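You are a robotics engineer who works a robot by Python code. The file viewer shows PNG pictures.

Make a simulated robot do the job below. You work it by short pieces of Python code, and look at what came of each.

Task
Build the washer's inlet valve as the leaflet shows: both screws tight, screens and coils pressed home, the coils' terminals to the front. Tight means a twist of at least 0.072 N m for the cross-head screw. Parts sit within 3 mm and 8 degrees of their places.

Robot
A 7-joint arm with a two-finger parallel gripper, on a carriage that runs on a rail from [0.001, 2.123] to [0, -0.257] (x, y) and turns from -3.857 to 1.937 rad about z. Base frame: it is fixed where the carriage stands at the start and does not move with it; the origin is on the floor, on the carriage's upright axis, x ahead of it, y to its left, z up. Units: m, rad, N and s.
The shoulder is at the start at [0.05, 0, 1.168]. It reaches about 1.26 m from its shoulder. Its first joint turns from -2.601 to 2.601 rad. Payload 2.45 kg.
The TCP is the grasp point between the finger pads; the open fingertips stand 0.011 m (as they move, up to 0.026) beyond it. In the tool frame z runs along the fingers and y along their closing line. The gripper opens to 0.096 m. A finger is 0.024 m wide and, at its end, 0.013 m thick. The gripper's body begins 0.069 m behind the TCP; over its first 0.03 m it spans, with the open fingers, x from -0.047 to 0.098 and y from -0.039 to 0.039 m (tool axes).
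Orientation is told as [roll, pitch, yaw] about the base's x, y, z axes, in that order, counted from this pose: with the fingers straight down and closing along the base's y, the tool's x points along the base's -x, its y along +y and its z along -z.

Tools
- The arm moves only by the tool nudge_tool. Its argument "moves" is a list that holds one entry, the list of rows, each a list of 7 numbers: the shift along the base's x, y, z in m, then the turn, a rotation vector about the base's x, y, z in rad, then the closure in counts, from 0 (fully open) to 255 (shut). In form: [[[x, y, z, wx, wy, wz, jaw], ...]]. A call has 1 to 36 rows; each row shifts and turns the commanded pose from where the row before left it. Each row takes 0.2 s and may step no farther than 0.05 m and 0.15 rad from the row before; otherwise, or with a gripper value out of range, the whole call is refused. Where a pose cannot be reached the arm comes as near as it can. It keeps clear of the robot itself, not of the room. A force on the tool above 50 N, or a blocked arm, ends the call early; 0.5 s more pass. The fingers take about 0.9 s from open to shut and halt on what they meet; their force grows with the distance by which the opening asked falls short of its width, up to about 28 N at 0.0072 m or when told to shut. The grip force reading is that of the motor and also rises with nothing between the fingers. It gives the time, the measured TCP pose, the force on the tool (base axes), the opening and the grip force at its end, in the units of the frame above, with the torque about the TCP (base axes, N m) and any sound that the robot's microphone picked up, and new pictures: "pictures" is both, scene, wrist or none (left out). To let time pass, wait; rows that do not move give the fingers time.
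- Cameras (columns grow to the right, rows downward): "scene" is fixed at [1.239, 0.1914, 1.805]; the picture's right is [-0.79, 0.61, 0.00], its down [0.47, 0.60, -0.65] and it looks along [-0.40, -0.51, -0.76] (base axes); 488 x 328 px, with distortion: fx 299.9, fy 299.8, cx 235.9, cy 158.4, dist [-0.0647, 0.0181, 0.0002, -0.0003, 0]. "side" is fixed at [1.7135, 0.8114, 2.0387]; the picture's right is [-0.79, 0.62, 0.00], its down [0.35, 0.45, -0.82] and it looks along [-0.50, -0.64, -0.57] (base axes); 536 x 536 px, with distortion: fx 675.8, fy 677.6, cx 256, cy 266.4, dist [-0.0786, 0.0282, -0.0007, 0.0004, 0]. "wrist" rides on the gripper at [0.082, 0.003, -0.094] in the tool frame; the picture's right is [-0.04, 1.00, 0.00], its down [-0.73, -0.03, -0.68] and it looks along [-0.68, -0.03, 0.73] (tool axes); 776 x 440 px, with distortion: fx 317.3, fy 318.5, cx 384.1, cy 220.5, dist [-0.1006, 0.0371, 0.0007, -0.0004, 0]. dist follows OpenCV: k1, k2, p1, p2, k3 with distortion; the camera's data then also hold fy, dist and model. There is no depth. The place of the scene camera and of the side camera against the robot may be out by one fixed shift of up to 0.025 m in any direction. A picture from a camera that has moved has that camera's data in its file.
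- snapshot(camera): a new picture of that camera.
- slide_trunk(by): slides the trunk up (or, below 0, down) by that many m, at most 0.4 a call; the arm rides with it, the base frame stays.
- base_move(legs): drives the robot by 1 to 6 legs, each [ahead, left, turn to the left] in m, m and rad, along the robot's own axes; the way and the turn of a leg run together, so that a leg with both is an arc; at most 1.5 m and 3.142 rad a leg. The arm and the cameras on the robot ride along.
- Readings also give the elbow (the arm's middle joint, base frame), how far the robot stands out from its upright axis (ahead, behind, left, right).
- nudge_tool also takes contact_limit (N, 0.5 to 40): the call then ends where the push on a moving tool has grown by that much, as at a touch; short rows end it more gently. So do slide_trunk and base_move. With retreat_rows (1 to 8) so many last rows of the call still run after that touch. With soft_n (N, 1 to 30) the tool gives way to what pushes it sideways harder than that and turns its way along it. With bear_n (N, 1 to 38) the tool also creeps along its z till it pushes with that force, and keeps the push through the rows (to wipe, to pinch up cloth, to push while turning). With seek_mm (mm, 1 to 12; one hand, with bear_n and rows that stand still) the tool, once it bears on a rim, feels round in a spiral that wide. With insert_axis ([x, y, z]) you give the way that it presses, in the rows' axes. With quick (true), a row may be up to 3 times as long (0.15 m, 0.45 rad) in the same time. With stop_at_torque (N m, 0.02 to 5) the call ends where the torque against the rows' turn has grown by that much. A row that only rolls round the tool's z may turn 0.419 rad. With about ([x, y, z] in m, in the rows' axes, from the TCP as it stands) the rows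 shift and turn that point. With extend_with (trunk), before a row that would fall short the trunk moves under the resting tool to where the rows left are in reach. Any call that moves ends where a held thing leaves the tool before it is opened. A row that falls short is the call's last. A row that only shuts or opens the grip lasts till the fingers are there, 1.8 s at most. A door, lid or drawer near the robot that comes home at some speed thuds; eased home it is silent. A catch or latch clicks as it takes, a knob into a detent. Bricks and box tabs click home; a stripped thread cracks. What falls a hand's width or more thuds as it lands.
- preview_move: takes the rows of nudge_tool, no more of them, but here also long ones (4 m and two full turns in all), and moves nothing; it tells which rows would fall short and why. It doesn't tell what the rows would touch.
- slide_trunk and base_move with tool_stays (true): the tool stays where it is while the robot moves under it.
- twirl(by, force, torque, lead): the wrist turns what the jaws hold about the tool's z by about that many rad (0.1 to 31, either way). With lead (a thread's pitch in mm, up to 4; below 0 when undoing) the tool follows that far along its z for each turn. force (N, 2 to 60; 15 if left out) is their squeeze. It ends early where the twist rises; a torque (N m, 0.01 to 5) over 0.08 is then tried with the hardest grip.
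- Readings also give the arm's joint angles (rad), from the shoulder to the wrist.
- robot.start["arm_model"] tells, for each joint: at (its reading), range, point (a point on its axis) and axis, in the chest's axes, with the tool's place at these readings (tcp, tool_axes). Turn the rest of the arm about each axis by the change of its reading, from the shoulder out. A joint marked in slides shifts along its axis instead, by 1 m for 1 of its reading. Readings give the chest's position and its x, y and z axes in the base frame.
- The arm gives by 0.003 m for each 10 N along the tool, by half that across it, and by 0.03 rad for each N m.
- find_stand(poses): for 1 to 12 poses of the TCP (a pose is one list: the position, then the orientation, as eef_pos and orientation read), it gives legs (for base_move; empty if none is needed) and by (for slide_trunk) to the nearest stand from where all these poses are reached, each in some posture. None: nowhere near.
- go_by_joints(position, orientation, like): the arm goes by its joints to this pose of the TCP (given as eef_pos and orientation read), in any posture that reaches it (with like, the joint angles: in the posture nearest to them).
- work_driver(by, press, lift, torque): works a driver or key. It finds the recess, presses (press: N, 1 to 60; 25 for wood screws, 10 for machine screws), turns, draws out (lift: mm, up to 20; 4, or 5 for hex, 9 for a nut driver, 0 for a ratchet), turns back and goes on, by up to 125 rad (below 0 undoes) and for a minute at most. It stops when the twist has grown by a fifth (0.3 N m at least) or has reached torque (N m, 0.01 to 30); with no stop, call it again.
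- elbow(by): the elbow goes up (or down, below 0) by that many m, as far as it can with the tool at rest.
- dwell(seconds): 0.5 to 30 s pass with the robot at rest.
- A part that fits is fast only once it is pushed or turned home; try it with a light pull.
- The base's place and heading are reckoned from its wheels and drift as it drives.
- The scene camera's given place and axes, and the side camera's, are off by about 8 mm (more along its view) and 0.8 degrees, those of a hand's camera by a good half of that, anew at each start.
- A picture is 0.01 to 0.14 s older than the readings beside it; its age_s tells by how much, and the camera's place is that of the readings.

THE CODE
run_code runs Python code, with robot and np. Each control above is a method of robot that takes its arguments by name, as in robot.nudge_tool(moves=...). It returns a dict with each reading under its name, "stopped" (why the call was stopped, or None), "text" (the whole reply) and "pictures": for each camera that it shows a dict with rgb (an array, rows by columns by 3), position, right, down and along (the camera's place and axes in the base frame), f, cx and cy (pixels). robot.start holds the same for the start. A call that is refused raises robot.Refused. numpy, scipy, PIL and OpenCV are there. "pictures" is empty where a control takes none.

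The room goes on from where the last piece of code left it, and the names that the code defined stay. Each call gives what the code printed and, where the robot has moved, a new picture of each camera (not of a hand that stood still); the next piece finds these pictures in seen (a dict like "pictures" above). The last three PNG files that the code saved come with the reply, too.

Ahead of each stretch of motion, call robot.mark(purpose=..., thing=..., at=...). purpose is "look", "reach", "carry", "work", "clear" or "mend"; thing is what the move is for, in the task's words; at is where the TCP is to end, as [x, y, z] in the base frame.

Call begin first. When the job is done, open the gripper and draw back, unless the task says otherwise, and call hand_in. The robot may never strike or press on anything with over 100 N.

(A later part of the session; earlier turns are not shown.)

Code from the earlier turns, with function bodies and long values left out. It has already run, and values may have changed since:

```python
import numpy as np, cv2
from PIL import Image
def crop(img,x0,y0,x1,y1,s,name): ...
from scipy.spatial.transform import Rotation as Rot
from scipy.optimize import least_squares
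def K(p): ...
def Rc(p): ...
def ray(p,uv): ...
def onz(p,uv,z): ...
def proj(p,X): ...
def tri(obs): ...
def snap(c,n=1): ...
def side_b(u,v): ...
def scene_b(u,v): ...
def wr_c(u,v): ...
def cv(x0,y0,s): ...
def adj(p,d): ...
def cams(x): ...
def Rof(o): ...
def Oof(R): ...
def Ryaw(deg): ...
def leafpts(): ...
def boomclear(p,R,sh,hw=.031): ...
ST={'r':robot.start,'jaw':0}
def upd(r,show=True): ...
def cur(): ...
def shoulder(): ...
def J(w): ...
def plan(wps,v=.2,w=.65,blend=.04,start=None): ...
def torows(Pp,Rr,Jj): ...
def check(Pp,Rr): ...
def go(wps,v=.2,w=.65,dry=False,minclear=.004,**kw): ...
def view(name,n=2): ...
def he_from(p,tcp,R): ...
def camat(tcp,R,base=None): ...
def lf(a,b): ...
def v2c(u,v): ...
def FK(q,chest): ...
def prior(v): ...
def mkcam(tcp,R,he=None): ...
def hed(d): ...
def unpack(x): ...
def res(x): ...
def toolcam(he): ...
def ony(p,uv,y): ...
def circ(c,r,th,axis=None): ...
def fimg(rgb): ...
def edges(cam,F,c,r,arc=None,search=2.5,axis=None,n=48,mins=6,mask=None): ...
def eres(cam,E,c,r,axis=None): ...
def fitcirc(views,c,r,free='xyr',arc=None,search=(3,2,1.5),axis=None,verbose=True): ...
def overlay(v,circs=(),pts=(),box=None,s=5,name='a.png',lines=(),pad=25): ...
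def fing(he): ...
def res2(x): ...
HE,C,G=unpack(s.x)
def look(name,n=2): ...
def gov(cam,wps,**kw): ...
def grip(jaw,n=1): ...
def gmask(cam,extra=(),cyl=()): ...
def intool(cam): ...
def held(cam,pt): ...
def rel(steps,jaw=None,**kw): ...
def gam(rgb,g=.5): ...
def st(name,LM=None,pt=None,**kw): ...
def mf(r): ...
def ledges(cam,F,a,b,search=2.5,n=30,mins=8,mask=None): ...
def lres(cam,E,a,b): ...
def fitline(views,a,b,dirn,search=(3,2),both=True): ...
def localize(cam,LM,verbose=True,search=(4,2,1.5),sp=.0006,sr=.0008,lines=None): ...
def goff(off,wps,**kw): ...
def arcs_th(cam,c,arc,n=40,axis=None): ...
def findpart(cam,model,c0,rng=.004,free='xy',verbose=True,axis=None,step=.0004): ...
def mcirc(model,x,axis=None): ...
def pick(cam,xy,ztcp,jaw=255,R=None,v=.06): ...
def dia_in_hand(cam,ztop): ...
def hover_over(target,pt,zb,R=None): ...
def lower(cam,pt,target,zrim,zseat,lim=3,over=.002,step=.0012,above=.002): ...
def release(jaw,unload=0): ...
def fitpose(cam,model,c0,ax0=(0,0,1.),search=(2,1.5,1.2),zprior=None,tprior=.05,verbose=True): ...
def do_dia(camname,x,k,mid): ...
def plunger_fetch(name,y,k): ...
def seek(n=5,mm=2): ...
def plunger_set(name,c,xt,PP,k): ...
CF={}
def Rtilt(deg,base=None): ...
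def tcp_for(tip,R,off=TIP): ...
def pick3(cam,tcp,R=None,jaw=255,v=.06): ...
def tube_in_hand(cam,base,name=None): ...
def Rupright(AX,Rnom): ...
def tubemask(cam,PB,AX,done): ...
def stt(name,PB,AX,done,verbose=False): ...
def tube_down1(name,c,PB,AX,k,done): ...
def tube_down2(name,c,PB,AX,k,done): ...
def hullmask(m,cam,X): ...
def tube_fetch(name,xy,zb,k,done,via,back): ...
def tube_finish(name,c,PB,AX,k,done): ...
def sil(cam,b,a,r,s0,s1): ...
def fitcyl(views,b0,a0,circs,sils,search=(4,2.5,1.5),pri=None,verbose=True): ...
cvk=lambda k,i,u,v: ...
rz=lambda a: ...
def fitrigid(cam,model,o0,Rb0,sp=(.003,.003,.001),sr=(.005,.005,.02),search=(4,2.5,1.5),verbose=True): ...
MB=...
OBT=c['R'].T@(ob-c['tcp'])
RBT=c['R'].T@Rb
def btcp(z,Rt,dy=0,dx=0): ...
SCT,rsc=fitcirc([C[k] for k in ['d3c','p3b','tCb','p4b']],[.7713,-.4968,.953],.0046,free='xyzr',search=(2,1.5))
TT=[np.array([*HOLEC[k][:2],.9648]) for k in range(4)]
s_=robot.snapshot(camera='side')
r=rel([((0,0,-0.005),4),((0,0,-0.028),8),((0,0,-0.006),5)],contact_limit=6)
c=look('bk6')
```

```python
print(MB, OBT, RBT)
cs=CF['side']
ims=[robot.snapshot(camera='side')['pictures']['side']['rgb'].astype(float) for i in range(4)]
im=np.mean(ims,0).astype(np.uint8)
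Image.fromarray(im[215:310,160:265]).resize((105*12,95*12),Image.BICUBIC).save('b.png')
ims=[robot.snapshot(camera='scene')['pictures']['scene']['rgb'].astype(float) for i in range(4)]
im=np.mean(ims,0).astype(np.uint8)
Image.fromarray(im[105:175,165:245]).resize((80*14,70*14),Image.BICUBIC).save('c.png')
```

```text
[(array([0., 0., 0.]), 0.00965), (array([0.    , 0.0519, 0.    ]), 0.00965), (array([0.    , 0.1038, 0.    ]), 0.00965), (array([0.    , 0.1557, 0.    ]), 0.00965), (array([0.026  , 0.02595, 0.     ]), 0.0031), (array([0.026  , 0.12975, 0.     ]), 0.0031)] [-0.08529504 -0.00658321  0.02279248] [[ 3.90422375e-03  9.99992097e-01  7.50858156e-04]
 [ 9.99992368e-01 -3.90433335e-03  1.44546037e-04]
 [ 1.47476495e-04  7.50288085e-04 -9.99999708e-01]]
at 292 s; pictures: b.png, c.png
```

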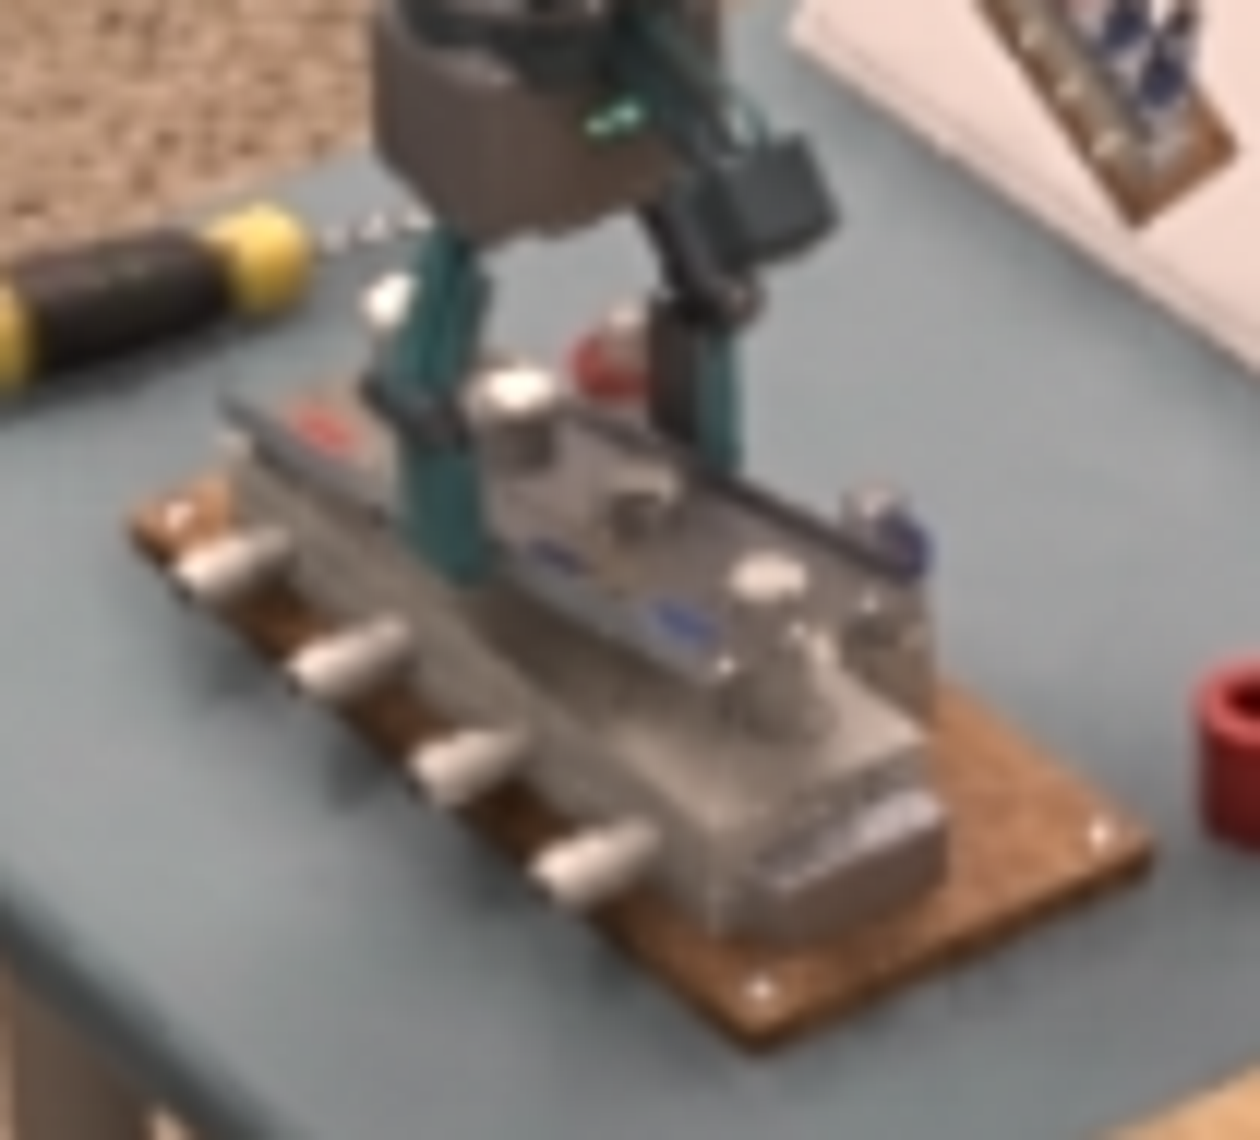

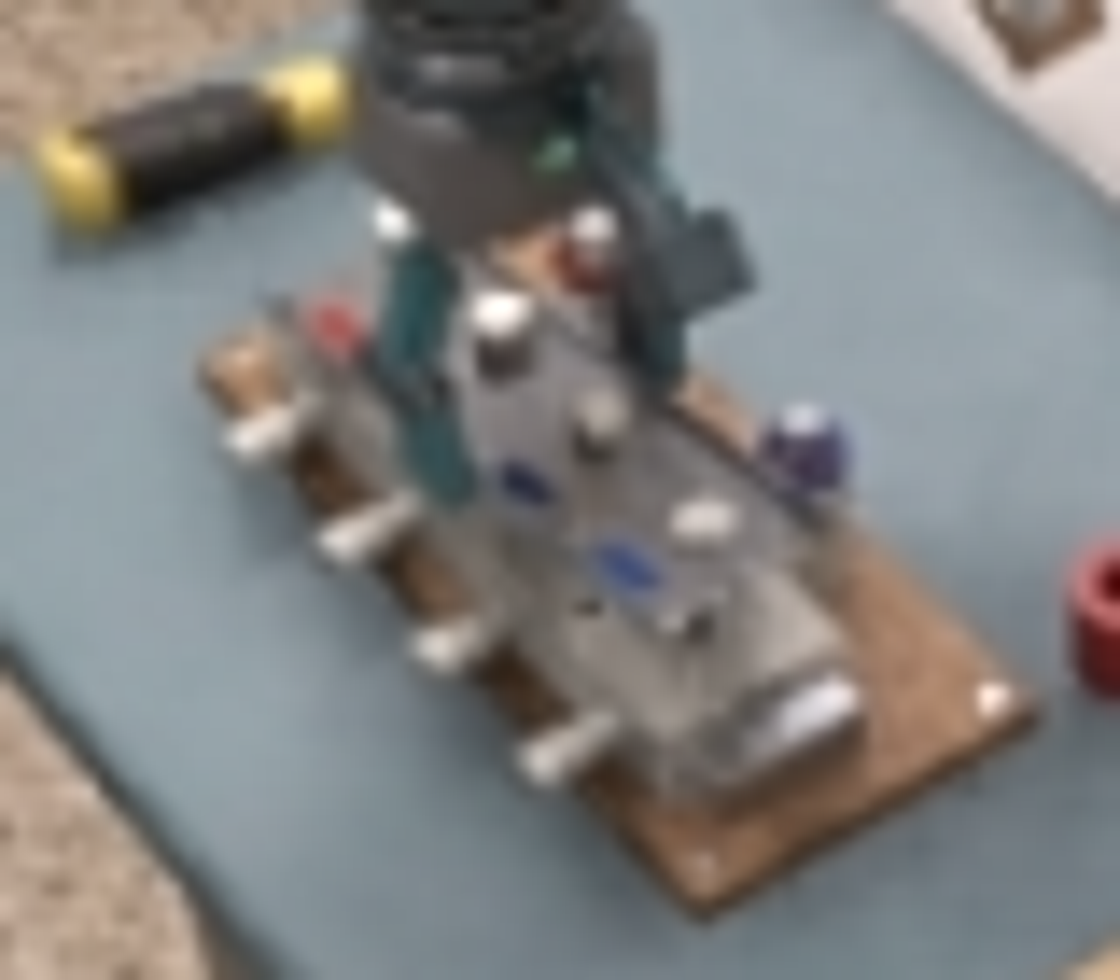

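```python
c=C['bk6']; gmask(c)
LMs=[(np.array([0.7711,-0.4965,0.939]),0.014,None),(SCT,rsc,None)]
localize(c,LMs,lines=[])
for k in range(3): 
    p,r_=fitcirc([c],TT[k].copy(),0.00703,free='xy',search=(4,2.5,1.5))
    print(k,(p-TT[k]).round(4))
# bracket pose guess in world: rotate about x through pads
p,R=c['tcp'],c['R']
o_w=p+R@OBT; Rb_w=R@RBT
piv=p+R@np.array([0,0,0.0205])
best=[]
for th in [0.15,0.17,0.19,0.21]:
    Rx=Rot.from_rotvec([th,0,0]).as_matrix()
    o=piv+Rx@(o_w-piv); Rb=Rx@Rb_w
    o2,Rb2=fitrigid(c,[MB[4],MB[5]],o,Rb,sp=(.001,.002,.002),sr=(.03,.005,.01))
    print(th,Rot.from_matrix(Rb2).as_rotvec().round(3))
overlay(c,[(o2+Rb2@m[0],m[1],Rb2[:,2]) for m in MB]+[(TT[k],0.00703) for k in range(4)]+[(l[0],l[1]) for l in LMs],box=[150,0,520,350],s=4,name='a.png');
```

```text
loc d [  0.97   0.83   4.74  -0.29 -23.25  -0.08] n [44, 48] med [0.37, 0.36] tcp [ 0.8292 -0.5401  0.9769]
  circle [ 0.8185 -0.6268  0.9648] d=14.06mm n 22 med 0.47
0 [-0.0003 -0.0008  0.    ]
  circle [ 0.82   -0.5743  0.9648] d=14.06mm n 18 med 0.17
1 [ 0.0008 -0.0002  0.    ]
  circle [ 0.8194 -0.5221  0.9648] d=14.06mm n 18 med 0.17
2 [0.0001 0.0001 0.    ]
  rigid [ 0.8228 -0.6207  0.9409] drot [0.0701 0.0001 0.0127] n [16, 20] med [-0.3, -0.04]
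0.15 [ 0.223 -0.02   0.008]
  rigid [ 0.8228 -0.6207  0.9409] drot [ 0.0498 -0.0002  0.0126] n [16, 20] med [-0.3, -0.03]
0.17 [ 0.223 -0.02   0.008]
  rigid [ 0.8228 -0.6207  0.9409] drot [ 0.0298 -0.0002  0.0127] n [16, 20] med [-0.3, -0.03]
0.19 [ 0.223 -0.02   0.008]
  rigid [ 0.8225 -0.6196  0.9374] drot [ 0.0397 -0.0001  0.0105] n [6, 20] med [0.02, 0.02]
0.21 [ 0.253 -0.02   0.006]
a.png box [150, 0, 520, 350] s 4
at 292 s; pictures: a.png
```

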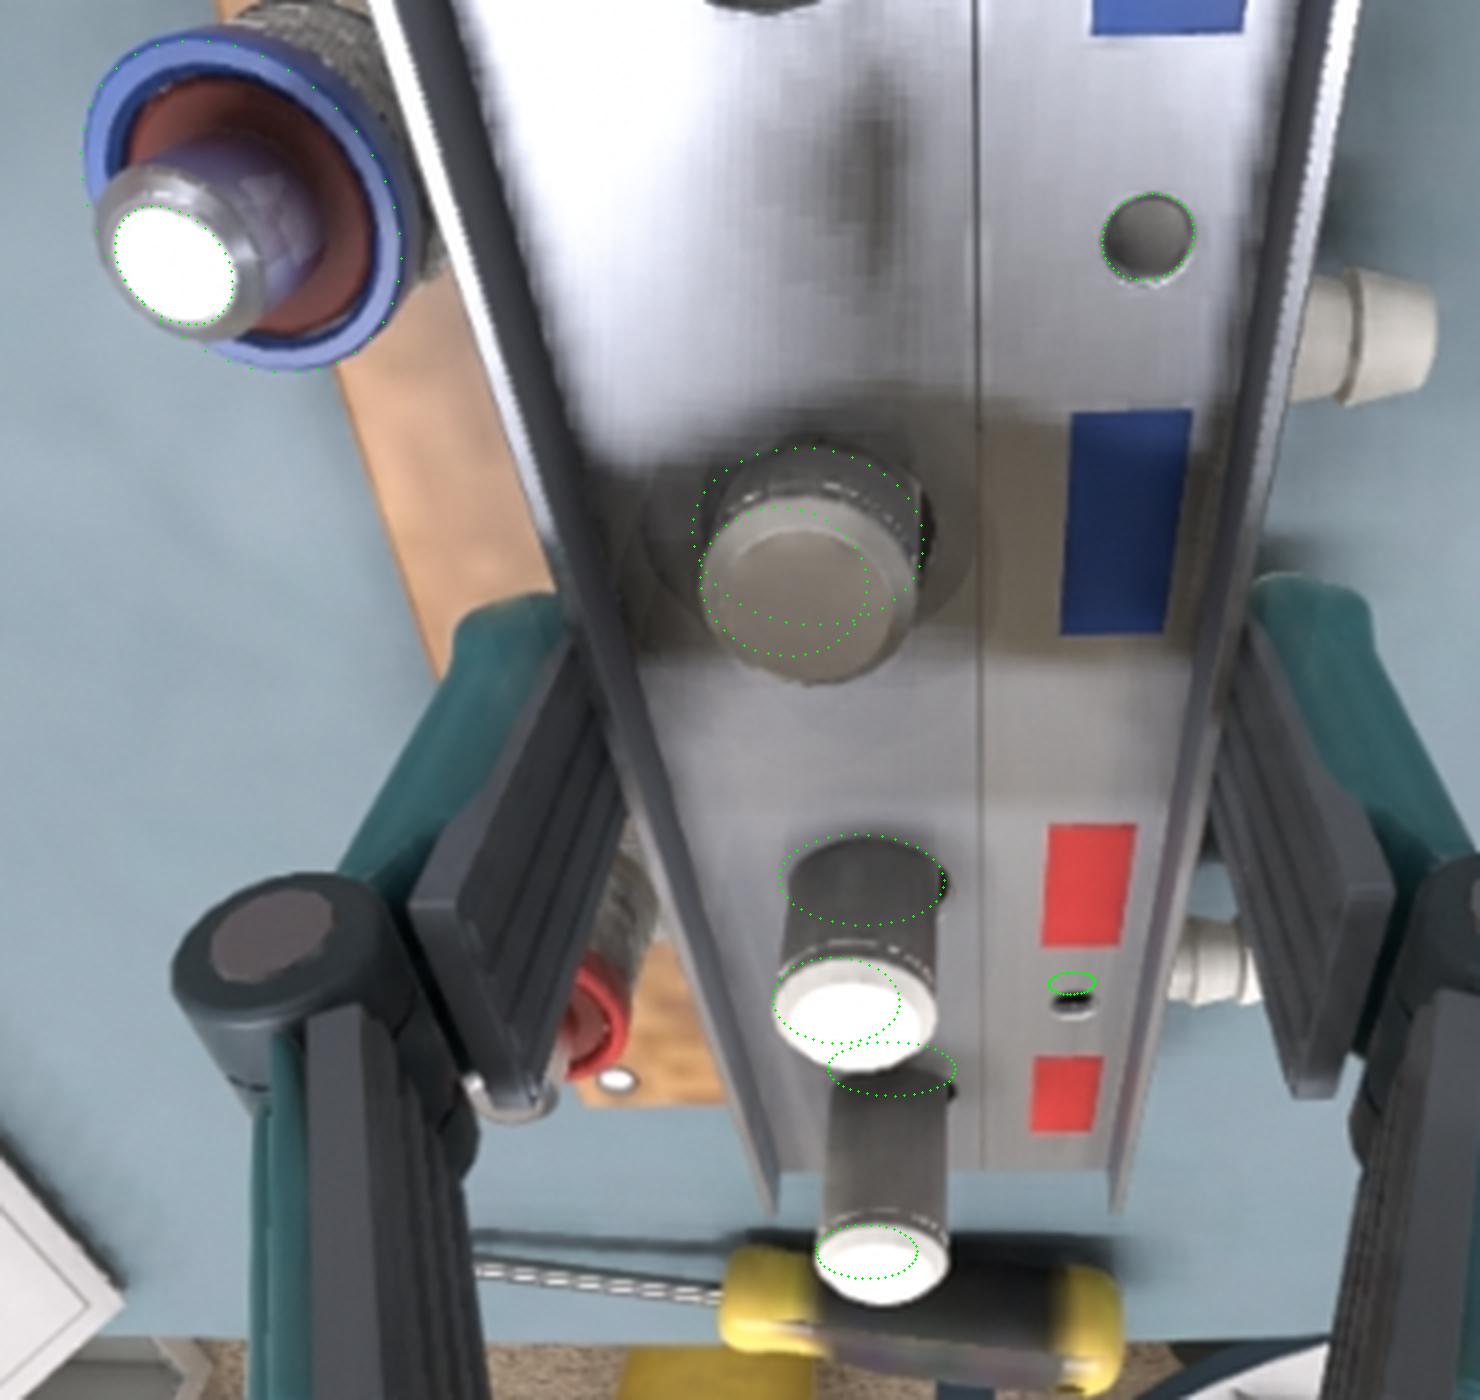

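```python
print(LM if 'LM' in globals() else None)
for nm in ['bk5','bk6']:
    c=C[nm]; gmask(c)
    if 'prior' in c: c.update(mkcam(*c['prior']))
    localize(c,[(SCT,rsc,None)],lines=[])
    for k in range(3): 
        p,r_=fitcirc([c],TT[k].copy(),0.00703,free='xy',search=(3,2,1.5),verbose=False)
        print(k,(p-TT[k]).round(4))
c=C['bk6']
p,R=c['tcp'],c['R']
o_w=p+R@OBT; Rb_w=R@RBT
piv=p+R@np.array([0,0,0.0205])
for th in [0.13,0.15,0.17,0.19]:
    Rx=Rot.from_rotvec([th,0,0]).as_matrix()
    o=piv+Rx@(o_w-piv); Rb=Rx@Rb_w
    o2,Rb2=fitrigid(c,[MB[4],MB[5]],o,Rb,sp=(.001,.002,.002),sr=(.03,.005,.01))
    print(th,Rot.from_matrix(Rb2).as_rotvec().round(3))
overlay(c,[(o2+Rb2@m[0],m[1],Rb2[:,2]) for m in MB]+[(TT[k],0.00703) for k in range(4)]+[(SCT,rsc)],box=[150,0,520,350],s=4,name='a.png');
```

```text
None
  loc d [ 0.06  0.55  1.4  -0.   -0.03 -0.04] n [48] med [0.21] tcp [ 0.8272 -0.5405  0.9872]
0 [ 0.0003 -0.0021  0.    ]
1 [ 0.0001 -0.001   0.    ]
2 [ 0.0005 -0.0009  0.    ]
  loc d [-0.09  0.18  0.77 -0.04 -0.06 -0.01] n [48] med [0.27] tcp [ 0.8281 -0.5408  0.973 ]
0 [-0.      0.0003  0.    ]
1 [ 0.0009 -0.0007  0.    ]
2 [ 0.0008 -0.001   0.    ]
  rigid [ 0.8209 -0.6213  0.9371] drot [0.091  0.0004 0.0079] n [16, 20] med [-0.3, -0.04]
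0.13 [0.224 0.003 0.006]
  rigid [ 0.8209 -0.6213  0.937 ] drot [0.0706 0.0002 0.0077] n [16, 20] med [-0.3, -0.04]
0.15 [0.224 0.003 0.006]
  rigid [ 0.8209 -0.6213  0.937 ] drot [ 0.0502 -0.0001  0.0076] n [16, 20] med [-0.3, -0.03]
0.17 [0.224 0.003 0.006]
  rigid [ 0.8209 -0.6213  0.937 ] drot [ 0.0302 -0.0001  0.0077] n [16, 20] med [-0.3, -0.03]
0.19 [0.224 0.003 0.006]
a.png box [150, 0, 520, 350] s 4
at 292 s; pictures: a.png
```

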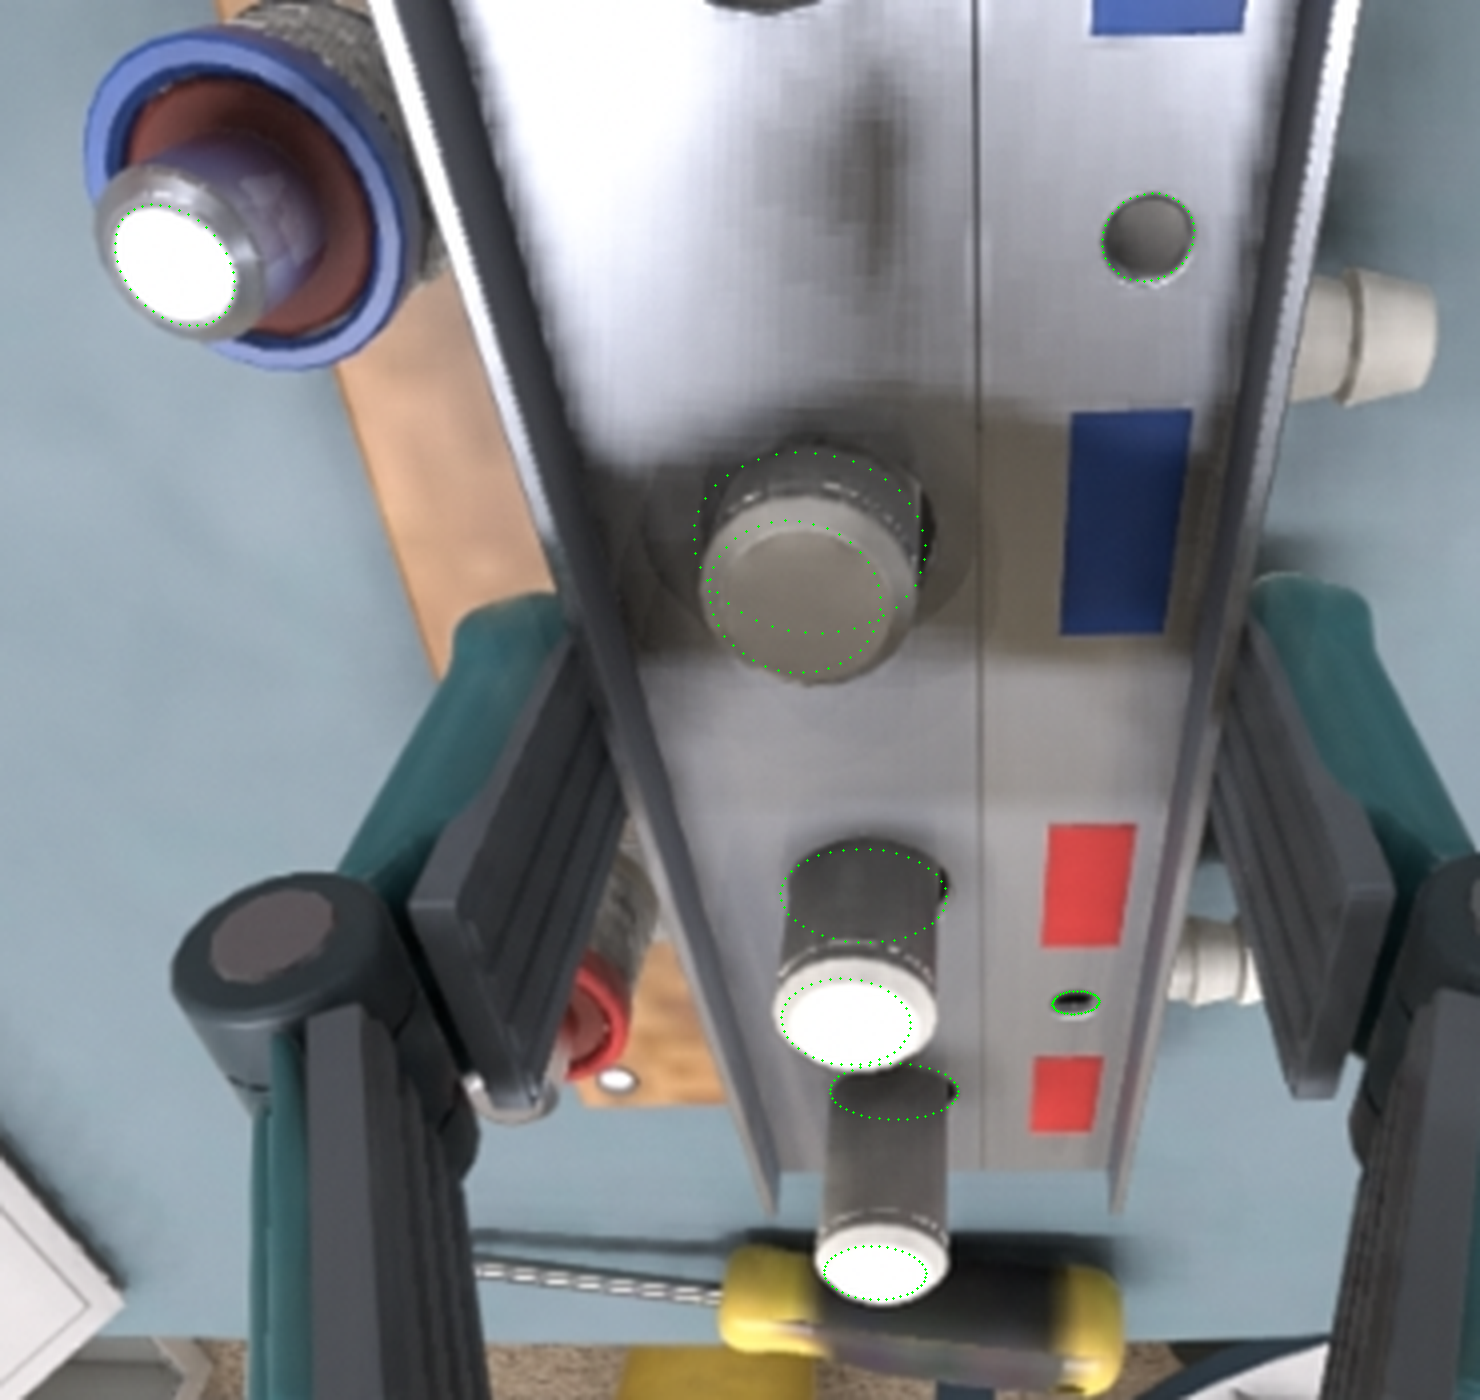

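```python
def marks(cam):
    im=cam['rgb'].astype(float); out=[]
    for nm,m in [('r',(im[...,0]-im[...,1])),('b',(im[...,2]-im[...,0]))]:
        big=cv2.resize(m,None,fx=4,fy=4,interpolation=cv2.INTER_CUBIC)
        thr=60 if nm=='r' else 35
        n,lab,stt,cen=cv2.connectedComponentsWithStats((big>thr).astype(np.uint8))
        for i in range(1,n):
            x,y,w,h,a=stt[i]
            if a>1200 and 390*4<cen[i][0]<470*4 and cen[i][1]<330*4 and y>0 and a>.7*w*h:
                cs,_=cv2.findContours((lab==i).astype(np.uint8),cv2.RETR_EXTERNAL,cv2.CHAIN_APPROX_NONE)
                out.append((nm,(cs[0][:,0,:]+.5)/4-.5))
    return sorted(out,key=lambda o:-o[1][:,1].mean())
def toplane(tc,uv,o,Rb):
    d=np.array([ray(tc,u) for u in uv]).reshape(-1,3); n=Rb[:,2]; t=((o-tc['position'])@n)/(d@n); return ((tc['position']+d*t[:,None])-o)@Rb
tc=toolcam(HE)
for nm in ['b1','b2','b3','bk5']:
    for k,uv in marks(C[nm]):
        q=toplane(tc,uv[::3],OBT,RBT); print(nm,k,(np.percentile(q[:,0],[5,95])*1000).round(1),(np.percentile(q[:,1],[5,95])*1000).round(1))
```

```text
b1 r [ 5.6 30.7] [-12.6  65.9]
b1 r [ 5.6 30.6] [40.  65.9]
b1 b [ 5.6 30.8] [ 65.9 115.5]
b2 r [ 5.6 30.9] [-13.   65.9]
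b2 r [ 5.6 30.8] [39.6 65.9]
b2 b [ 5.6 30.6] [ 65.9 115.4]
b3 r [ 5.6 30.9] [-13.   65.9]
b3 r [ 5.6 30.8] [39.6 65.9]
b3 b [ 5.6 30.6] [ 65.9 115.5]
bk5 r [ 5.6 30.9] [-13.   65.9]
bk5 r [ 5.6 30.8] [39.6 65.9]
bk5 b [ 5.6 30.6] [ 65.9 115.5]
at 292 s; pictures: none, as the robot has not moved
```

```python
def toplane(tc,uv,o,Rb):
    d=np.array([ray(tc,u)[1] for u in uv]); n=Rb[:,2]; t=((o-tc['position'])@n)/(d@n); return ((tc['position']+d*t[:,None])-o)@Rb
for nm in ['b1','b2','b3','bk5']:
    for k,uv in marks(C[nm]):
        q=toplane(tc,uv[::3],OBT,RBT); print(nm,k,(np.percentile(q[:,0],[5,95])*1000).round(1),(np.percentile(q[:,1],[5,95])*1000).round(1))
def bmodel():
    L=[]
    for k in range(4):
        y0,y1=.0519*k-.013,.0519*k+.013; x0,x1=MX
        L+=[(np.array([x0,y0,0]),np.array([x1,y0,0])),(np.array([x0,y1,0]),np.array([x1,y1,0])),(np.array([x0,y0,0]),np.array([x0,y1,0])),(np.array([x1,y0,0]),np.array([x1,y1,0]))]
    return L
```

```text
b1 r [21.  30.7] [-12.7  11. ]
b1 r [21.2 30.6] [39.9 63.1]
b1 b [21.  30.9] [ 91.8 115.5]
b2 r [20.8 31. ] [-13.1  11.5]
b2 r [21.  30.9] [39.6 63.5]
b2 b [21.1 30.7] [ 91.8 115.6]
b3 r [20.8 31. ] [-13.1  11.5]
b3 r [21.  30.8] [39.6 63.4]
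b3 b [21.2 30.7] [ 91.9 115.6]
bk5 r [20.8 31. ] [-13.1  11.5]
bk5 r [21.  30.8] [39.6 63.4]
bk5 b [21.2 30.7] [ 91.9 115.6]
at 292 s; pictures: none, as the robot has not moved
```

```python
MK=[(-.012,.012),(.040,.064),(.092,.116),(.144,.168)]
def fitmarks(cam,o0,Rb0,extra=True):
    t=toolcam(HE); ms=marks(cam); x=np.zeros(6)
    dirs=[np.array([ray(t,u)[1] for u in uv[::3]]) for k,uv in ms]
    def f(x):
        o=o0+x[:3]; Rb=Rot.from_rotvec(x[3:]).as_matrix()@Rb0; out=[]
        for d,(y0,y1) in zip(dirs,MK):
            n=Rb[:,2]; tt=((o-t['position'])@n)/(d@n); q=((t['position']+d*tt[:,None])-o)@Rb
            dx=np.abs(q[:,0]-.026)-.005; dy=np.abs(q[:,1]-(y0+y1)/2)-.012
            out.append(np.maximum(dx,dy)/.0002)
        return np.concatenate(out+[x[3:4]/.002])
    s=least_squares(f,x,x_scale=[.001]*3+[.01]*3,loss='soft_l1'); x=s.x
    print('res',np.median(np.abs(s.fun)).round(2),len(ms))
    return o0+x[:3],Rot.from_rotvec(x[3:]).as_matrix()@Rb0
for nm,th in [('b2',0),('b3',0),('bk5',0),('bk6',.19)]:
    c=C[nm]; pv=np.array([0,0,.0205]); Rx=Rot.from_rotvec([0,th,0]).as_matrix()
    o,Rb=fitmarks(c,pv+Rx@(OBT-pv),Rx@RBT)
    print(nm,o.round(4),Rot.from_matrix(Rb@RBT.T).as_rotvec().round(4))
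    ow=c['tcp']+c['R']@o; Rw=c['R']@Rb
    print('  world rot',Rot.from_matrix(Rw).as_rotvec().round(4)); 
    for k in range(4): print('   ',k,(ow+Rw@[0,.052*k,0]).round(4),TT[k])
```

```text
res 0.67 3
b2 [-0.0868 -0.0066  0.0232] [ 0.0014 -0.0175  0.0026]
  world rot [-0.0208  0.0018 -0.0048]
    0 [ 0.818  -0.6278  0.9742] [ 0.8188 -0.626   0.9648]
    1 [ 0.8183 -0.5759  0.9731] [ 0.8192 -0.5741  0.9648]
    2 [ 0.8185 -0.5239  0.9721] [ 0.8193 -0.5222  0.9648]
    3 [ 0.8188 -0.4719  0.971 ] [ 0.8194 -0.4703  0.9648]
res 0.73 3
b3 [-0.0868 -0.0066  0.0232] [ 0.0018 -0.0178  0.0028]
  world rot [-0.0166  0.0038 -0.0045]
    0 [ 0.8199 -0.6277  0.9624] [ 0.8188 -0.626   0.9648]
    1 [ 0.8202 -0.5757  0.9616] [ 0.8192 -0.5741  0.9648]
    2 [ 0.8204 -0.5237  0.9607] [ 0.8193 -0.5222  0.9648]
    3 [ 0.8206 -0.4717  0.9598] [ 0.8194 -0.4703  0.9648]
res 0.74 3
bk5 [-0.0868 -0.0066  0.0233] [ 0.0024 -0.0187  0.0028]
  world rot [-0.0175  0.0043 -0.0045]
    0 [ 0.82   -0.6272  0.9638] [ 0.8188 -0.626   0.9648]
    1 [ 0.8202 -0.5752  0.9629] [ 0.8192 -0.5741  0.9648]
    2 [ 0.8205 -0.5232  0.962 ] [ 0.8193 -0.5222  0.9648]
    3 [ 0.8207 -0.4713  0.9611] [ 0.8194 -0.4703  0.9648]
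res 1.09 3
bk6 [-0.0855 -0.0067  0.0378] [0.0039 0.1594 0.004 ]
  world rot [ 0.1628  0.0054 -0.0062]
    0 [ 0.8208 -0.6261  0.9348] [ 0.8188 -0.626   0.9648]
    1 [ 0.8211 -0.5748  0.9432] [ 0.8192 -0.5741  0.9648]
    2 [ 0.8215 -0.5235  0.9517] [ 0.8193 -0.5222  0.9648]
    3 [ 0.8218 -0.4722  0.9601] [ 0.8194 -0.4703  0.9648]
at 292 s; pictures: none, as the robot has not moved
```

```python
c=C['bk6']; p,R=cur()
P4=np.array([0.8218,-0.4722,0.961])-(c['tcp']-p)
th=-0.178; n=8
rows=[]; pp=p.copy()
for i in range(1,n+1):
    Rx=Rot.from_rotvec([th*i/n,0,0]).as_matrix()
    q=P4+Rx@(p-P4)+np.array([-0.0014*min(1,2*i/n),0.001*i/n,0])
    rows.append([*map(float,q-pp),th/n,0,0.003/n,255]); pp=q
print(pp)
robot.mark(purpose='mend',thing='bracket',at=pp.round(4).tolist())
r=upd(robot.nudge_tool(moves=[rows],contact_limit=8))
c=look('bk7'); gmask(c)
Image.fromarray(c['rgb']).resize((1552,880),Image.LANCZOS).save('a.png')
```

```text
[ 0.827      -0.537198    0.98365257]
t 294.3 p [0.8264, -0.5358, 0.9836] o [0.004, -0.177, -1.577] F [-0.2, 0.0, -2.4] T [0.01, 0.0, -0.01] open 0.0594 27.7 stop None chest [0.0002, 0.0685, 1.2042]
  >> ["joints allow a turn about the tool's z of: [1.92, -3.84]"]
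at 294 s; pictures: scene, wrist, side, a.png
```

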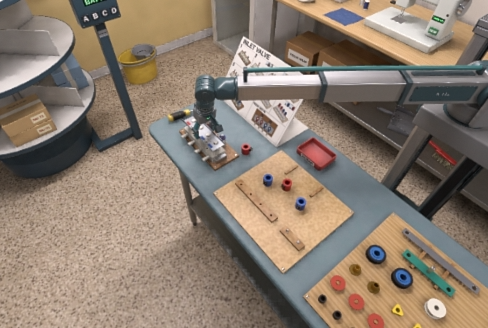

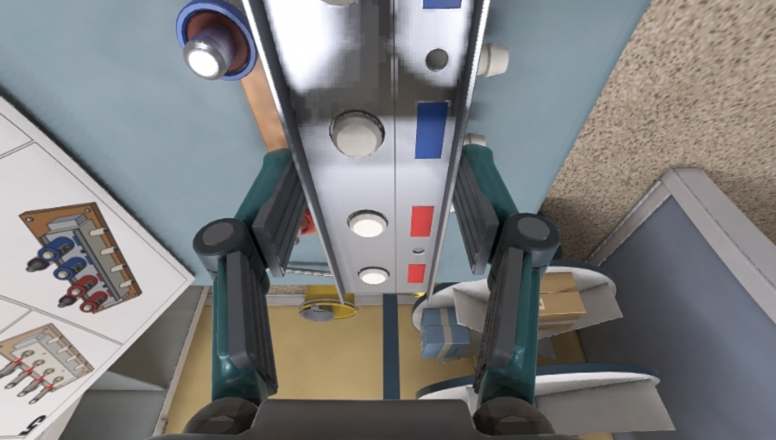

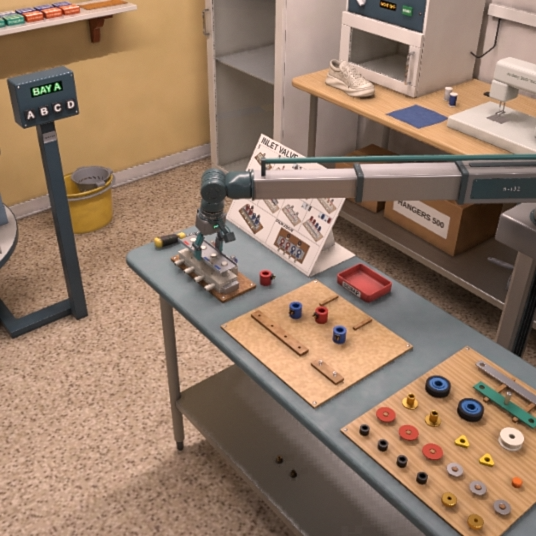

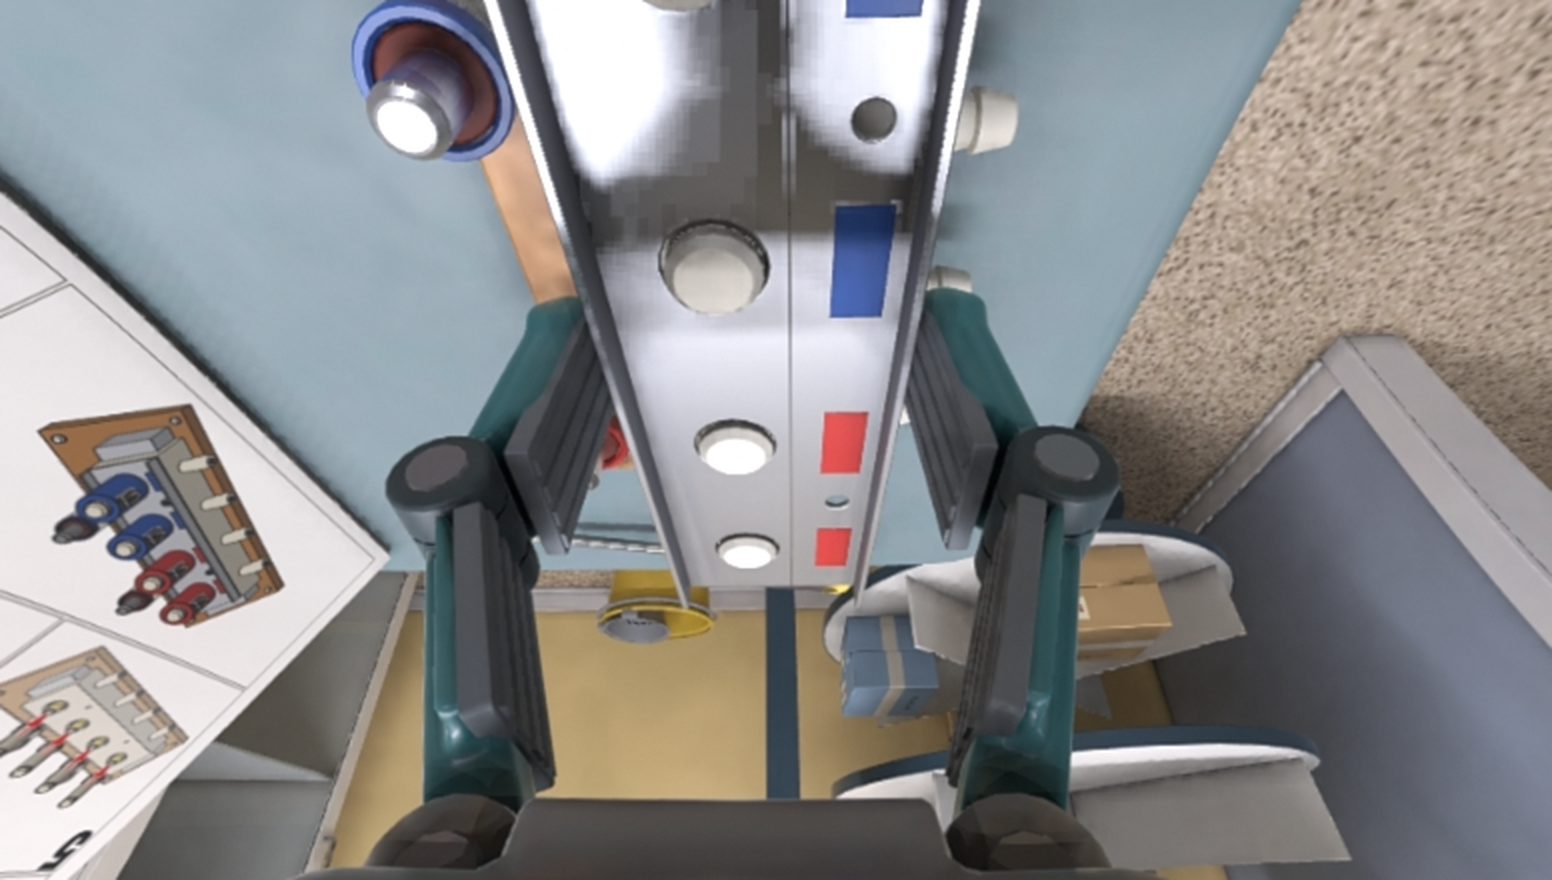

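```python
LT=[(TT[k],0.00703,None) for k in range(3)]+[(SCT,rsc,None)]
res={}
for nm,th in [('bk5',0),('bk6',.18),('bk7',.18)]:
    c=C[nm]
    if 'prior' in c: c.update(mkcam(*c['prior']))
    localize(c,LT,lines=[],search=(3,2,1.5))
    pv=np.array([0,0,.0205]); Rx=Rot.from_rotvec([0,th,0]).as_matrix()
    o,Rb=fitmarks(c,pv+Rx@(OBT-pv),Rx@RBT); res[nm]=(o,Rb)
    ow=c['tcp']+c['R']@o; Rw=c['R']@Rb
    print(nm,'  world rot',Rot.from_matrix(Rw).as_rotvec().round(4)); 
    for k in range(4): print('   ',k,((ow+Rw@[0,.052*k,0]-TT[k])*1000).round(1))
overlay(c,[(ow+Rw@[0,.052*k,0],.00965,Rw[:,2]) for k in range(4)]+[(TT[k],0.00703) for k in range(4)]+[(TT[k]-[0,0,.003],0.0088) for k in range(4)]+[(SCT,rsc)],box=[280,0,440,300],s=5,name='a.png');
Image.fromarray(np.hstack([cv2.resize(C[n_]['rgb'][0:320,300:420],None,fx=5,fy=5,interpolation=cv2.INTER_LANCZOS4) for n_ in ['bk5','bk7']])).save('b.png')
```

```text
loc d [-0.58  0.45 -0.11  0.09 -0.13  3.61] n [46, 46, 47, 48] med [0.34, 0.4, 0.27, 0.23] tcp [ 0.8265 -0.5406  0.9857]
res 0.74 3
bk5   world rot [-0.0174  0.0042 -0.0008]
    0 [ 0.9 -1.3 -2.5]
    1 [ 0.5 -1.3 -3.4]
    2 [ 0.5 -1.2 -4.3]
    3 [ 0.4 -1.1 -5.2]
  loc d [-1.06  0.13 -0.64 -8.52  0.54  1.1 ] n [30, 43, 35, 45] med [0.31, 0.4, 0.66, 0.39] tcp [ 0.8271 -0.5408  0.9716]
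res 1.09 3
bk6   world rot [ 0.1543  0.0061 -0.0051]
    0 [  1.1  -0.5 -30.7]
    1 [  1.   -1.  -22.7]
    2 [  1.2  -1.5 -14.7]
    3 [ 1.4 -2.  -6.7]
  loc d [-0.41 -0.02  0.28  3.08 -7.42 -2.73] n [48, 48, 47, 48] med [0.21, 0.22, 0.14, 0.17] tcp [ 0.826  -0.5358  0.9845]
res 0.4 3
bk7   world rot [-0.0064 -0.0121 -0.0068]
    0 [-0.   0.1 -2.5]
    1 [-0.1  0.2 -2.9]
    2 [ 0.2  0.3 -3.2]
    3 [ 0.4  0.4 -3.5]
a.png box [280, 0, 440, 300] s 5
at 294 s; pictures: a.png, b.png
```

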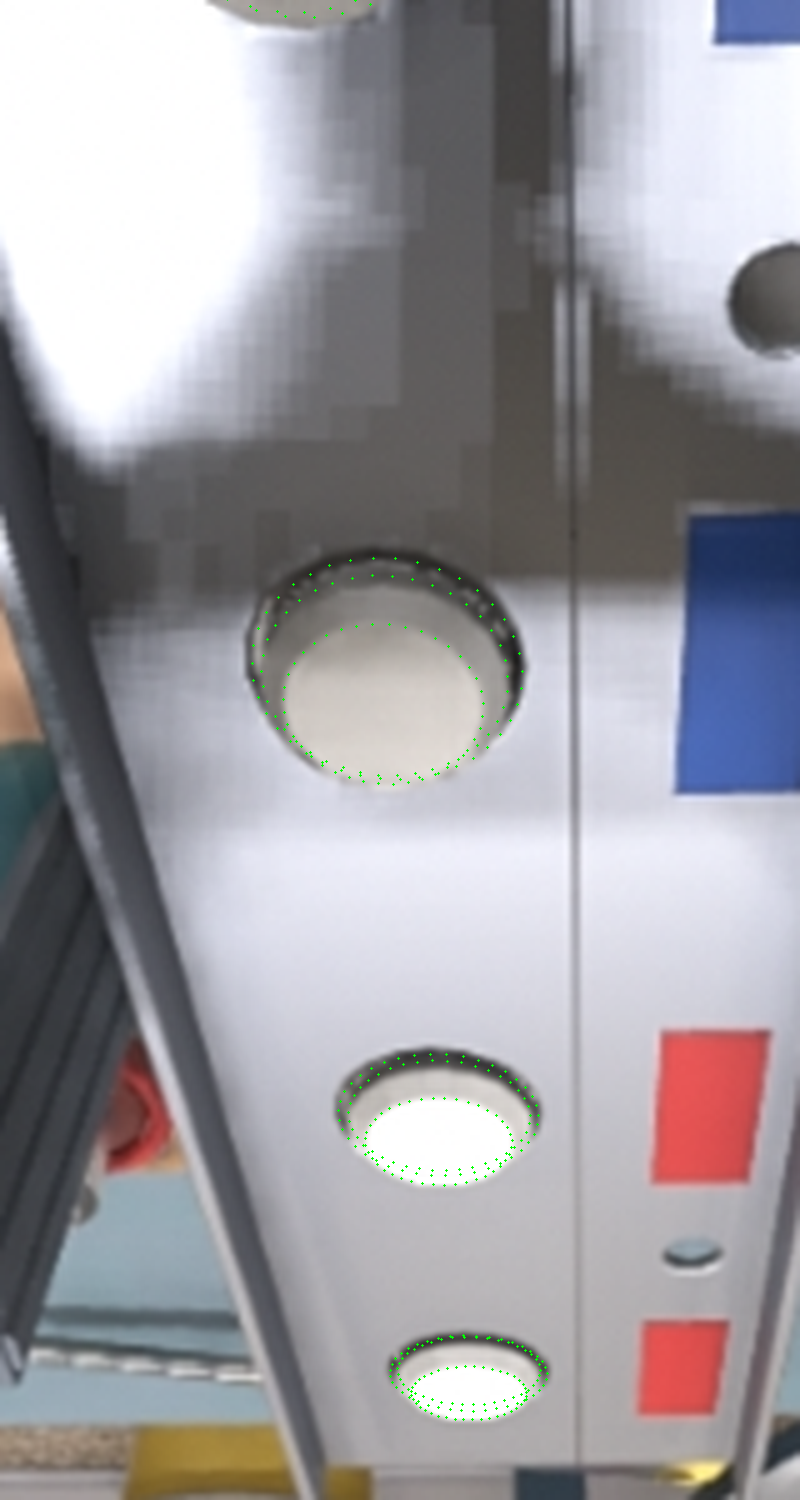

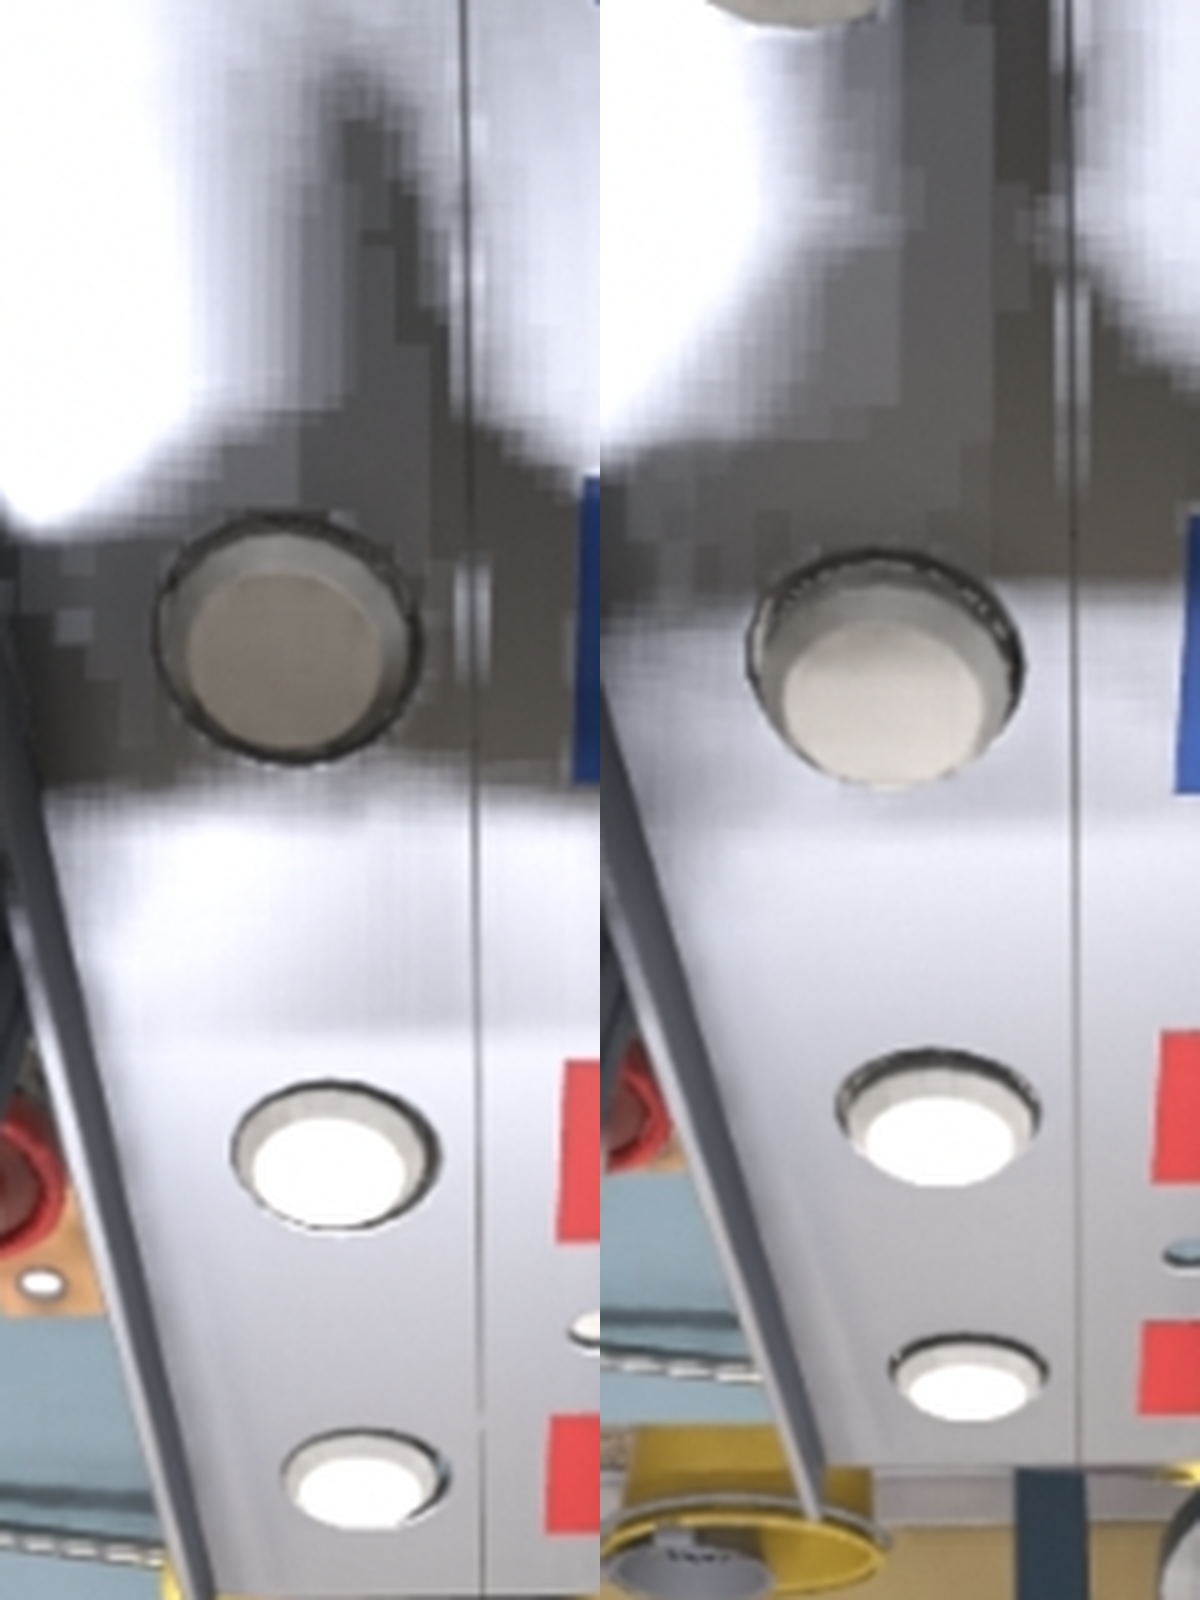

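```python
robot.mark(purpose='carry',thing='bracket',at=[0.8262,-0.5358,0.9475])
r=rel([((-0.0005,0.0002,-0.010),6)],contact_limit=3)
def brk(nm,th=.18):
    c=look(nm); gmask(c); localize(c,LT,lines=[],search=(3,2,1.5))
    pv=np.array([0,0,.0205]); Rx=Rot.from_rotvec([0,th,0]).as_matrix()
    o,Rb=fitmarks(c,pv+Rx@(OBT-pv),Rx@RBT); res[nm]=(o,Rb)
    ow=c['tcp']+c['R']@o; Rw=c['R']@Rb
    print(nm,'inhand',Rot.from_matrix(Rb@RBT.T).as_rotvec().round(4),'  world rot',Rot.from_matrix(Rw).as_rotvec().round(4)); 
    for k in range(4): print('   ',k,((ow+Rw@[0,.052*k,0]-TT[k])*1000).round(1))
    overlay(c,[(ow+Rw@[0,.052*k,0],.00965,Rw[:,2]) for k in range(4)]+[(TT[k],0.00703) for k in range(4)]+[(SCT,rsc)],box=[160,0,520,320],s=4,name='a.png')
    return c,ow,Rw
c,ow,Rw=brk('bk8')
```

```text
t 296.0 p [0.8256, -0.5375, 0.9728] o [0.004, -0.177, -1.577] F [0.8, 0.0, -2.6] T [0.0, -0.01, -0.04] open 0.0594 27.7 stop None chest [0.0002, 0.0684, 1.2042]
  >> ["joints allow a turn about the tool's z of: [1.92, -3.84]"]
  loc d [ -0.74   0.47   0.05 -11.91  12.16   0.31] n [45, 45, 43, 42] med [0.48, 0.51, 0.43, 0.36] tcp [ 0.8252 -0.5367  0.9728]
res 0.42 3
bk8 inhand [-0.      0.1677  0.0031]   world rot [-0.0219  0.0082 -0.0033]
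    0 [ -0.9  -1.2 -12.9]
    1 [ -1.1  -1.1 -14. ]
    2 [ -1.1  -1.  -15.1]
    3 [ -1.   -0.9 -16.3]
a.png box [160, 0, 520, 320] s 4
at 296 s; pictures: scene, wrist, side, a.png
```

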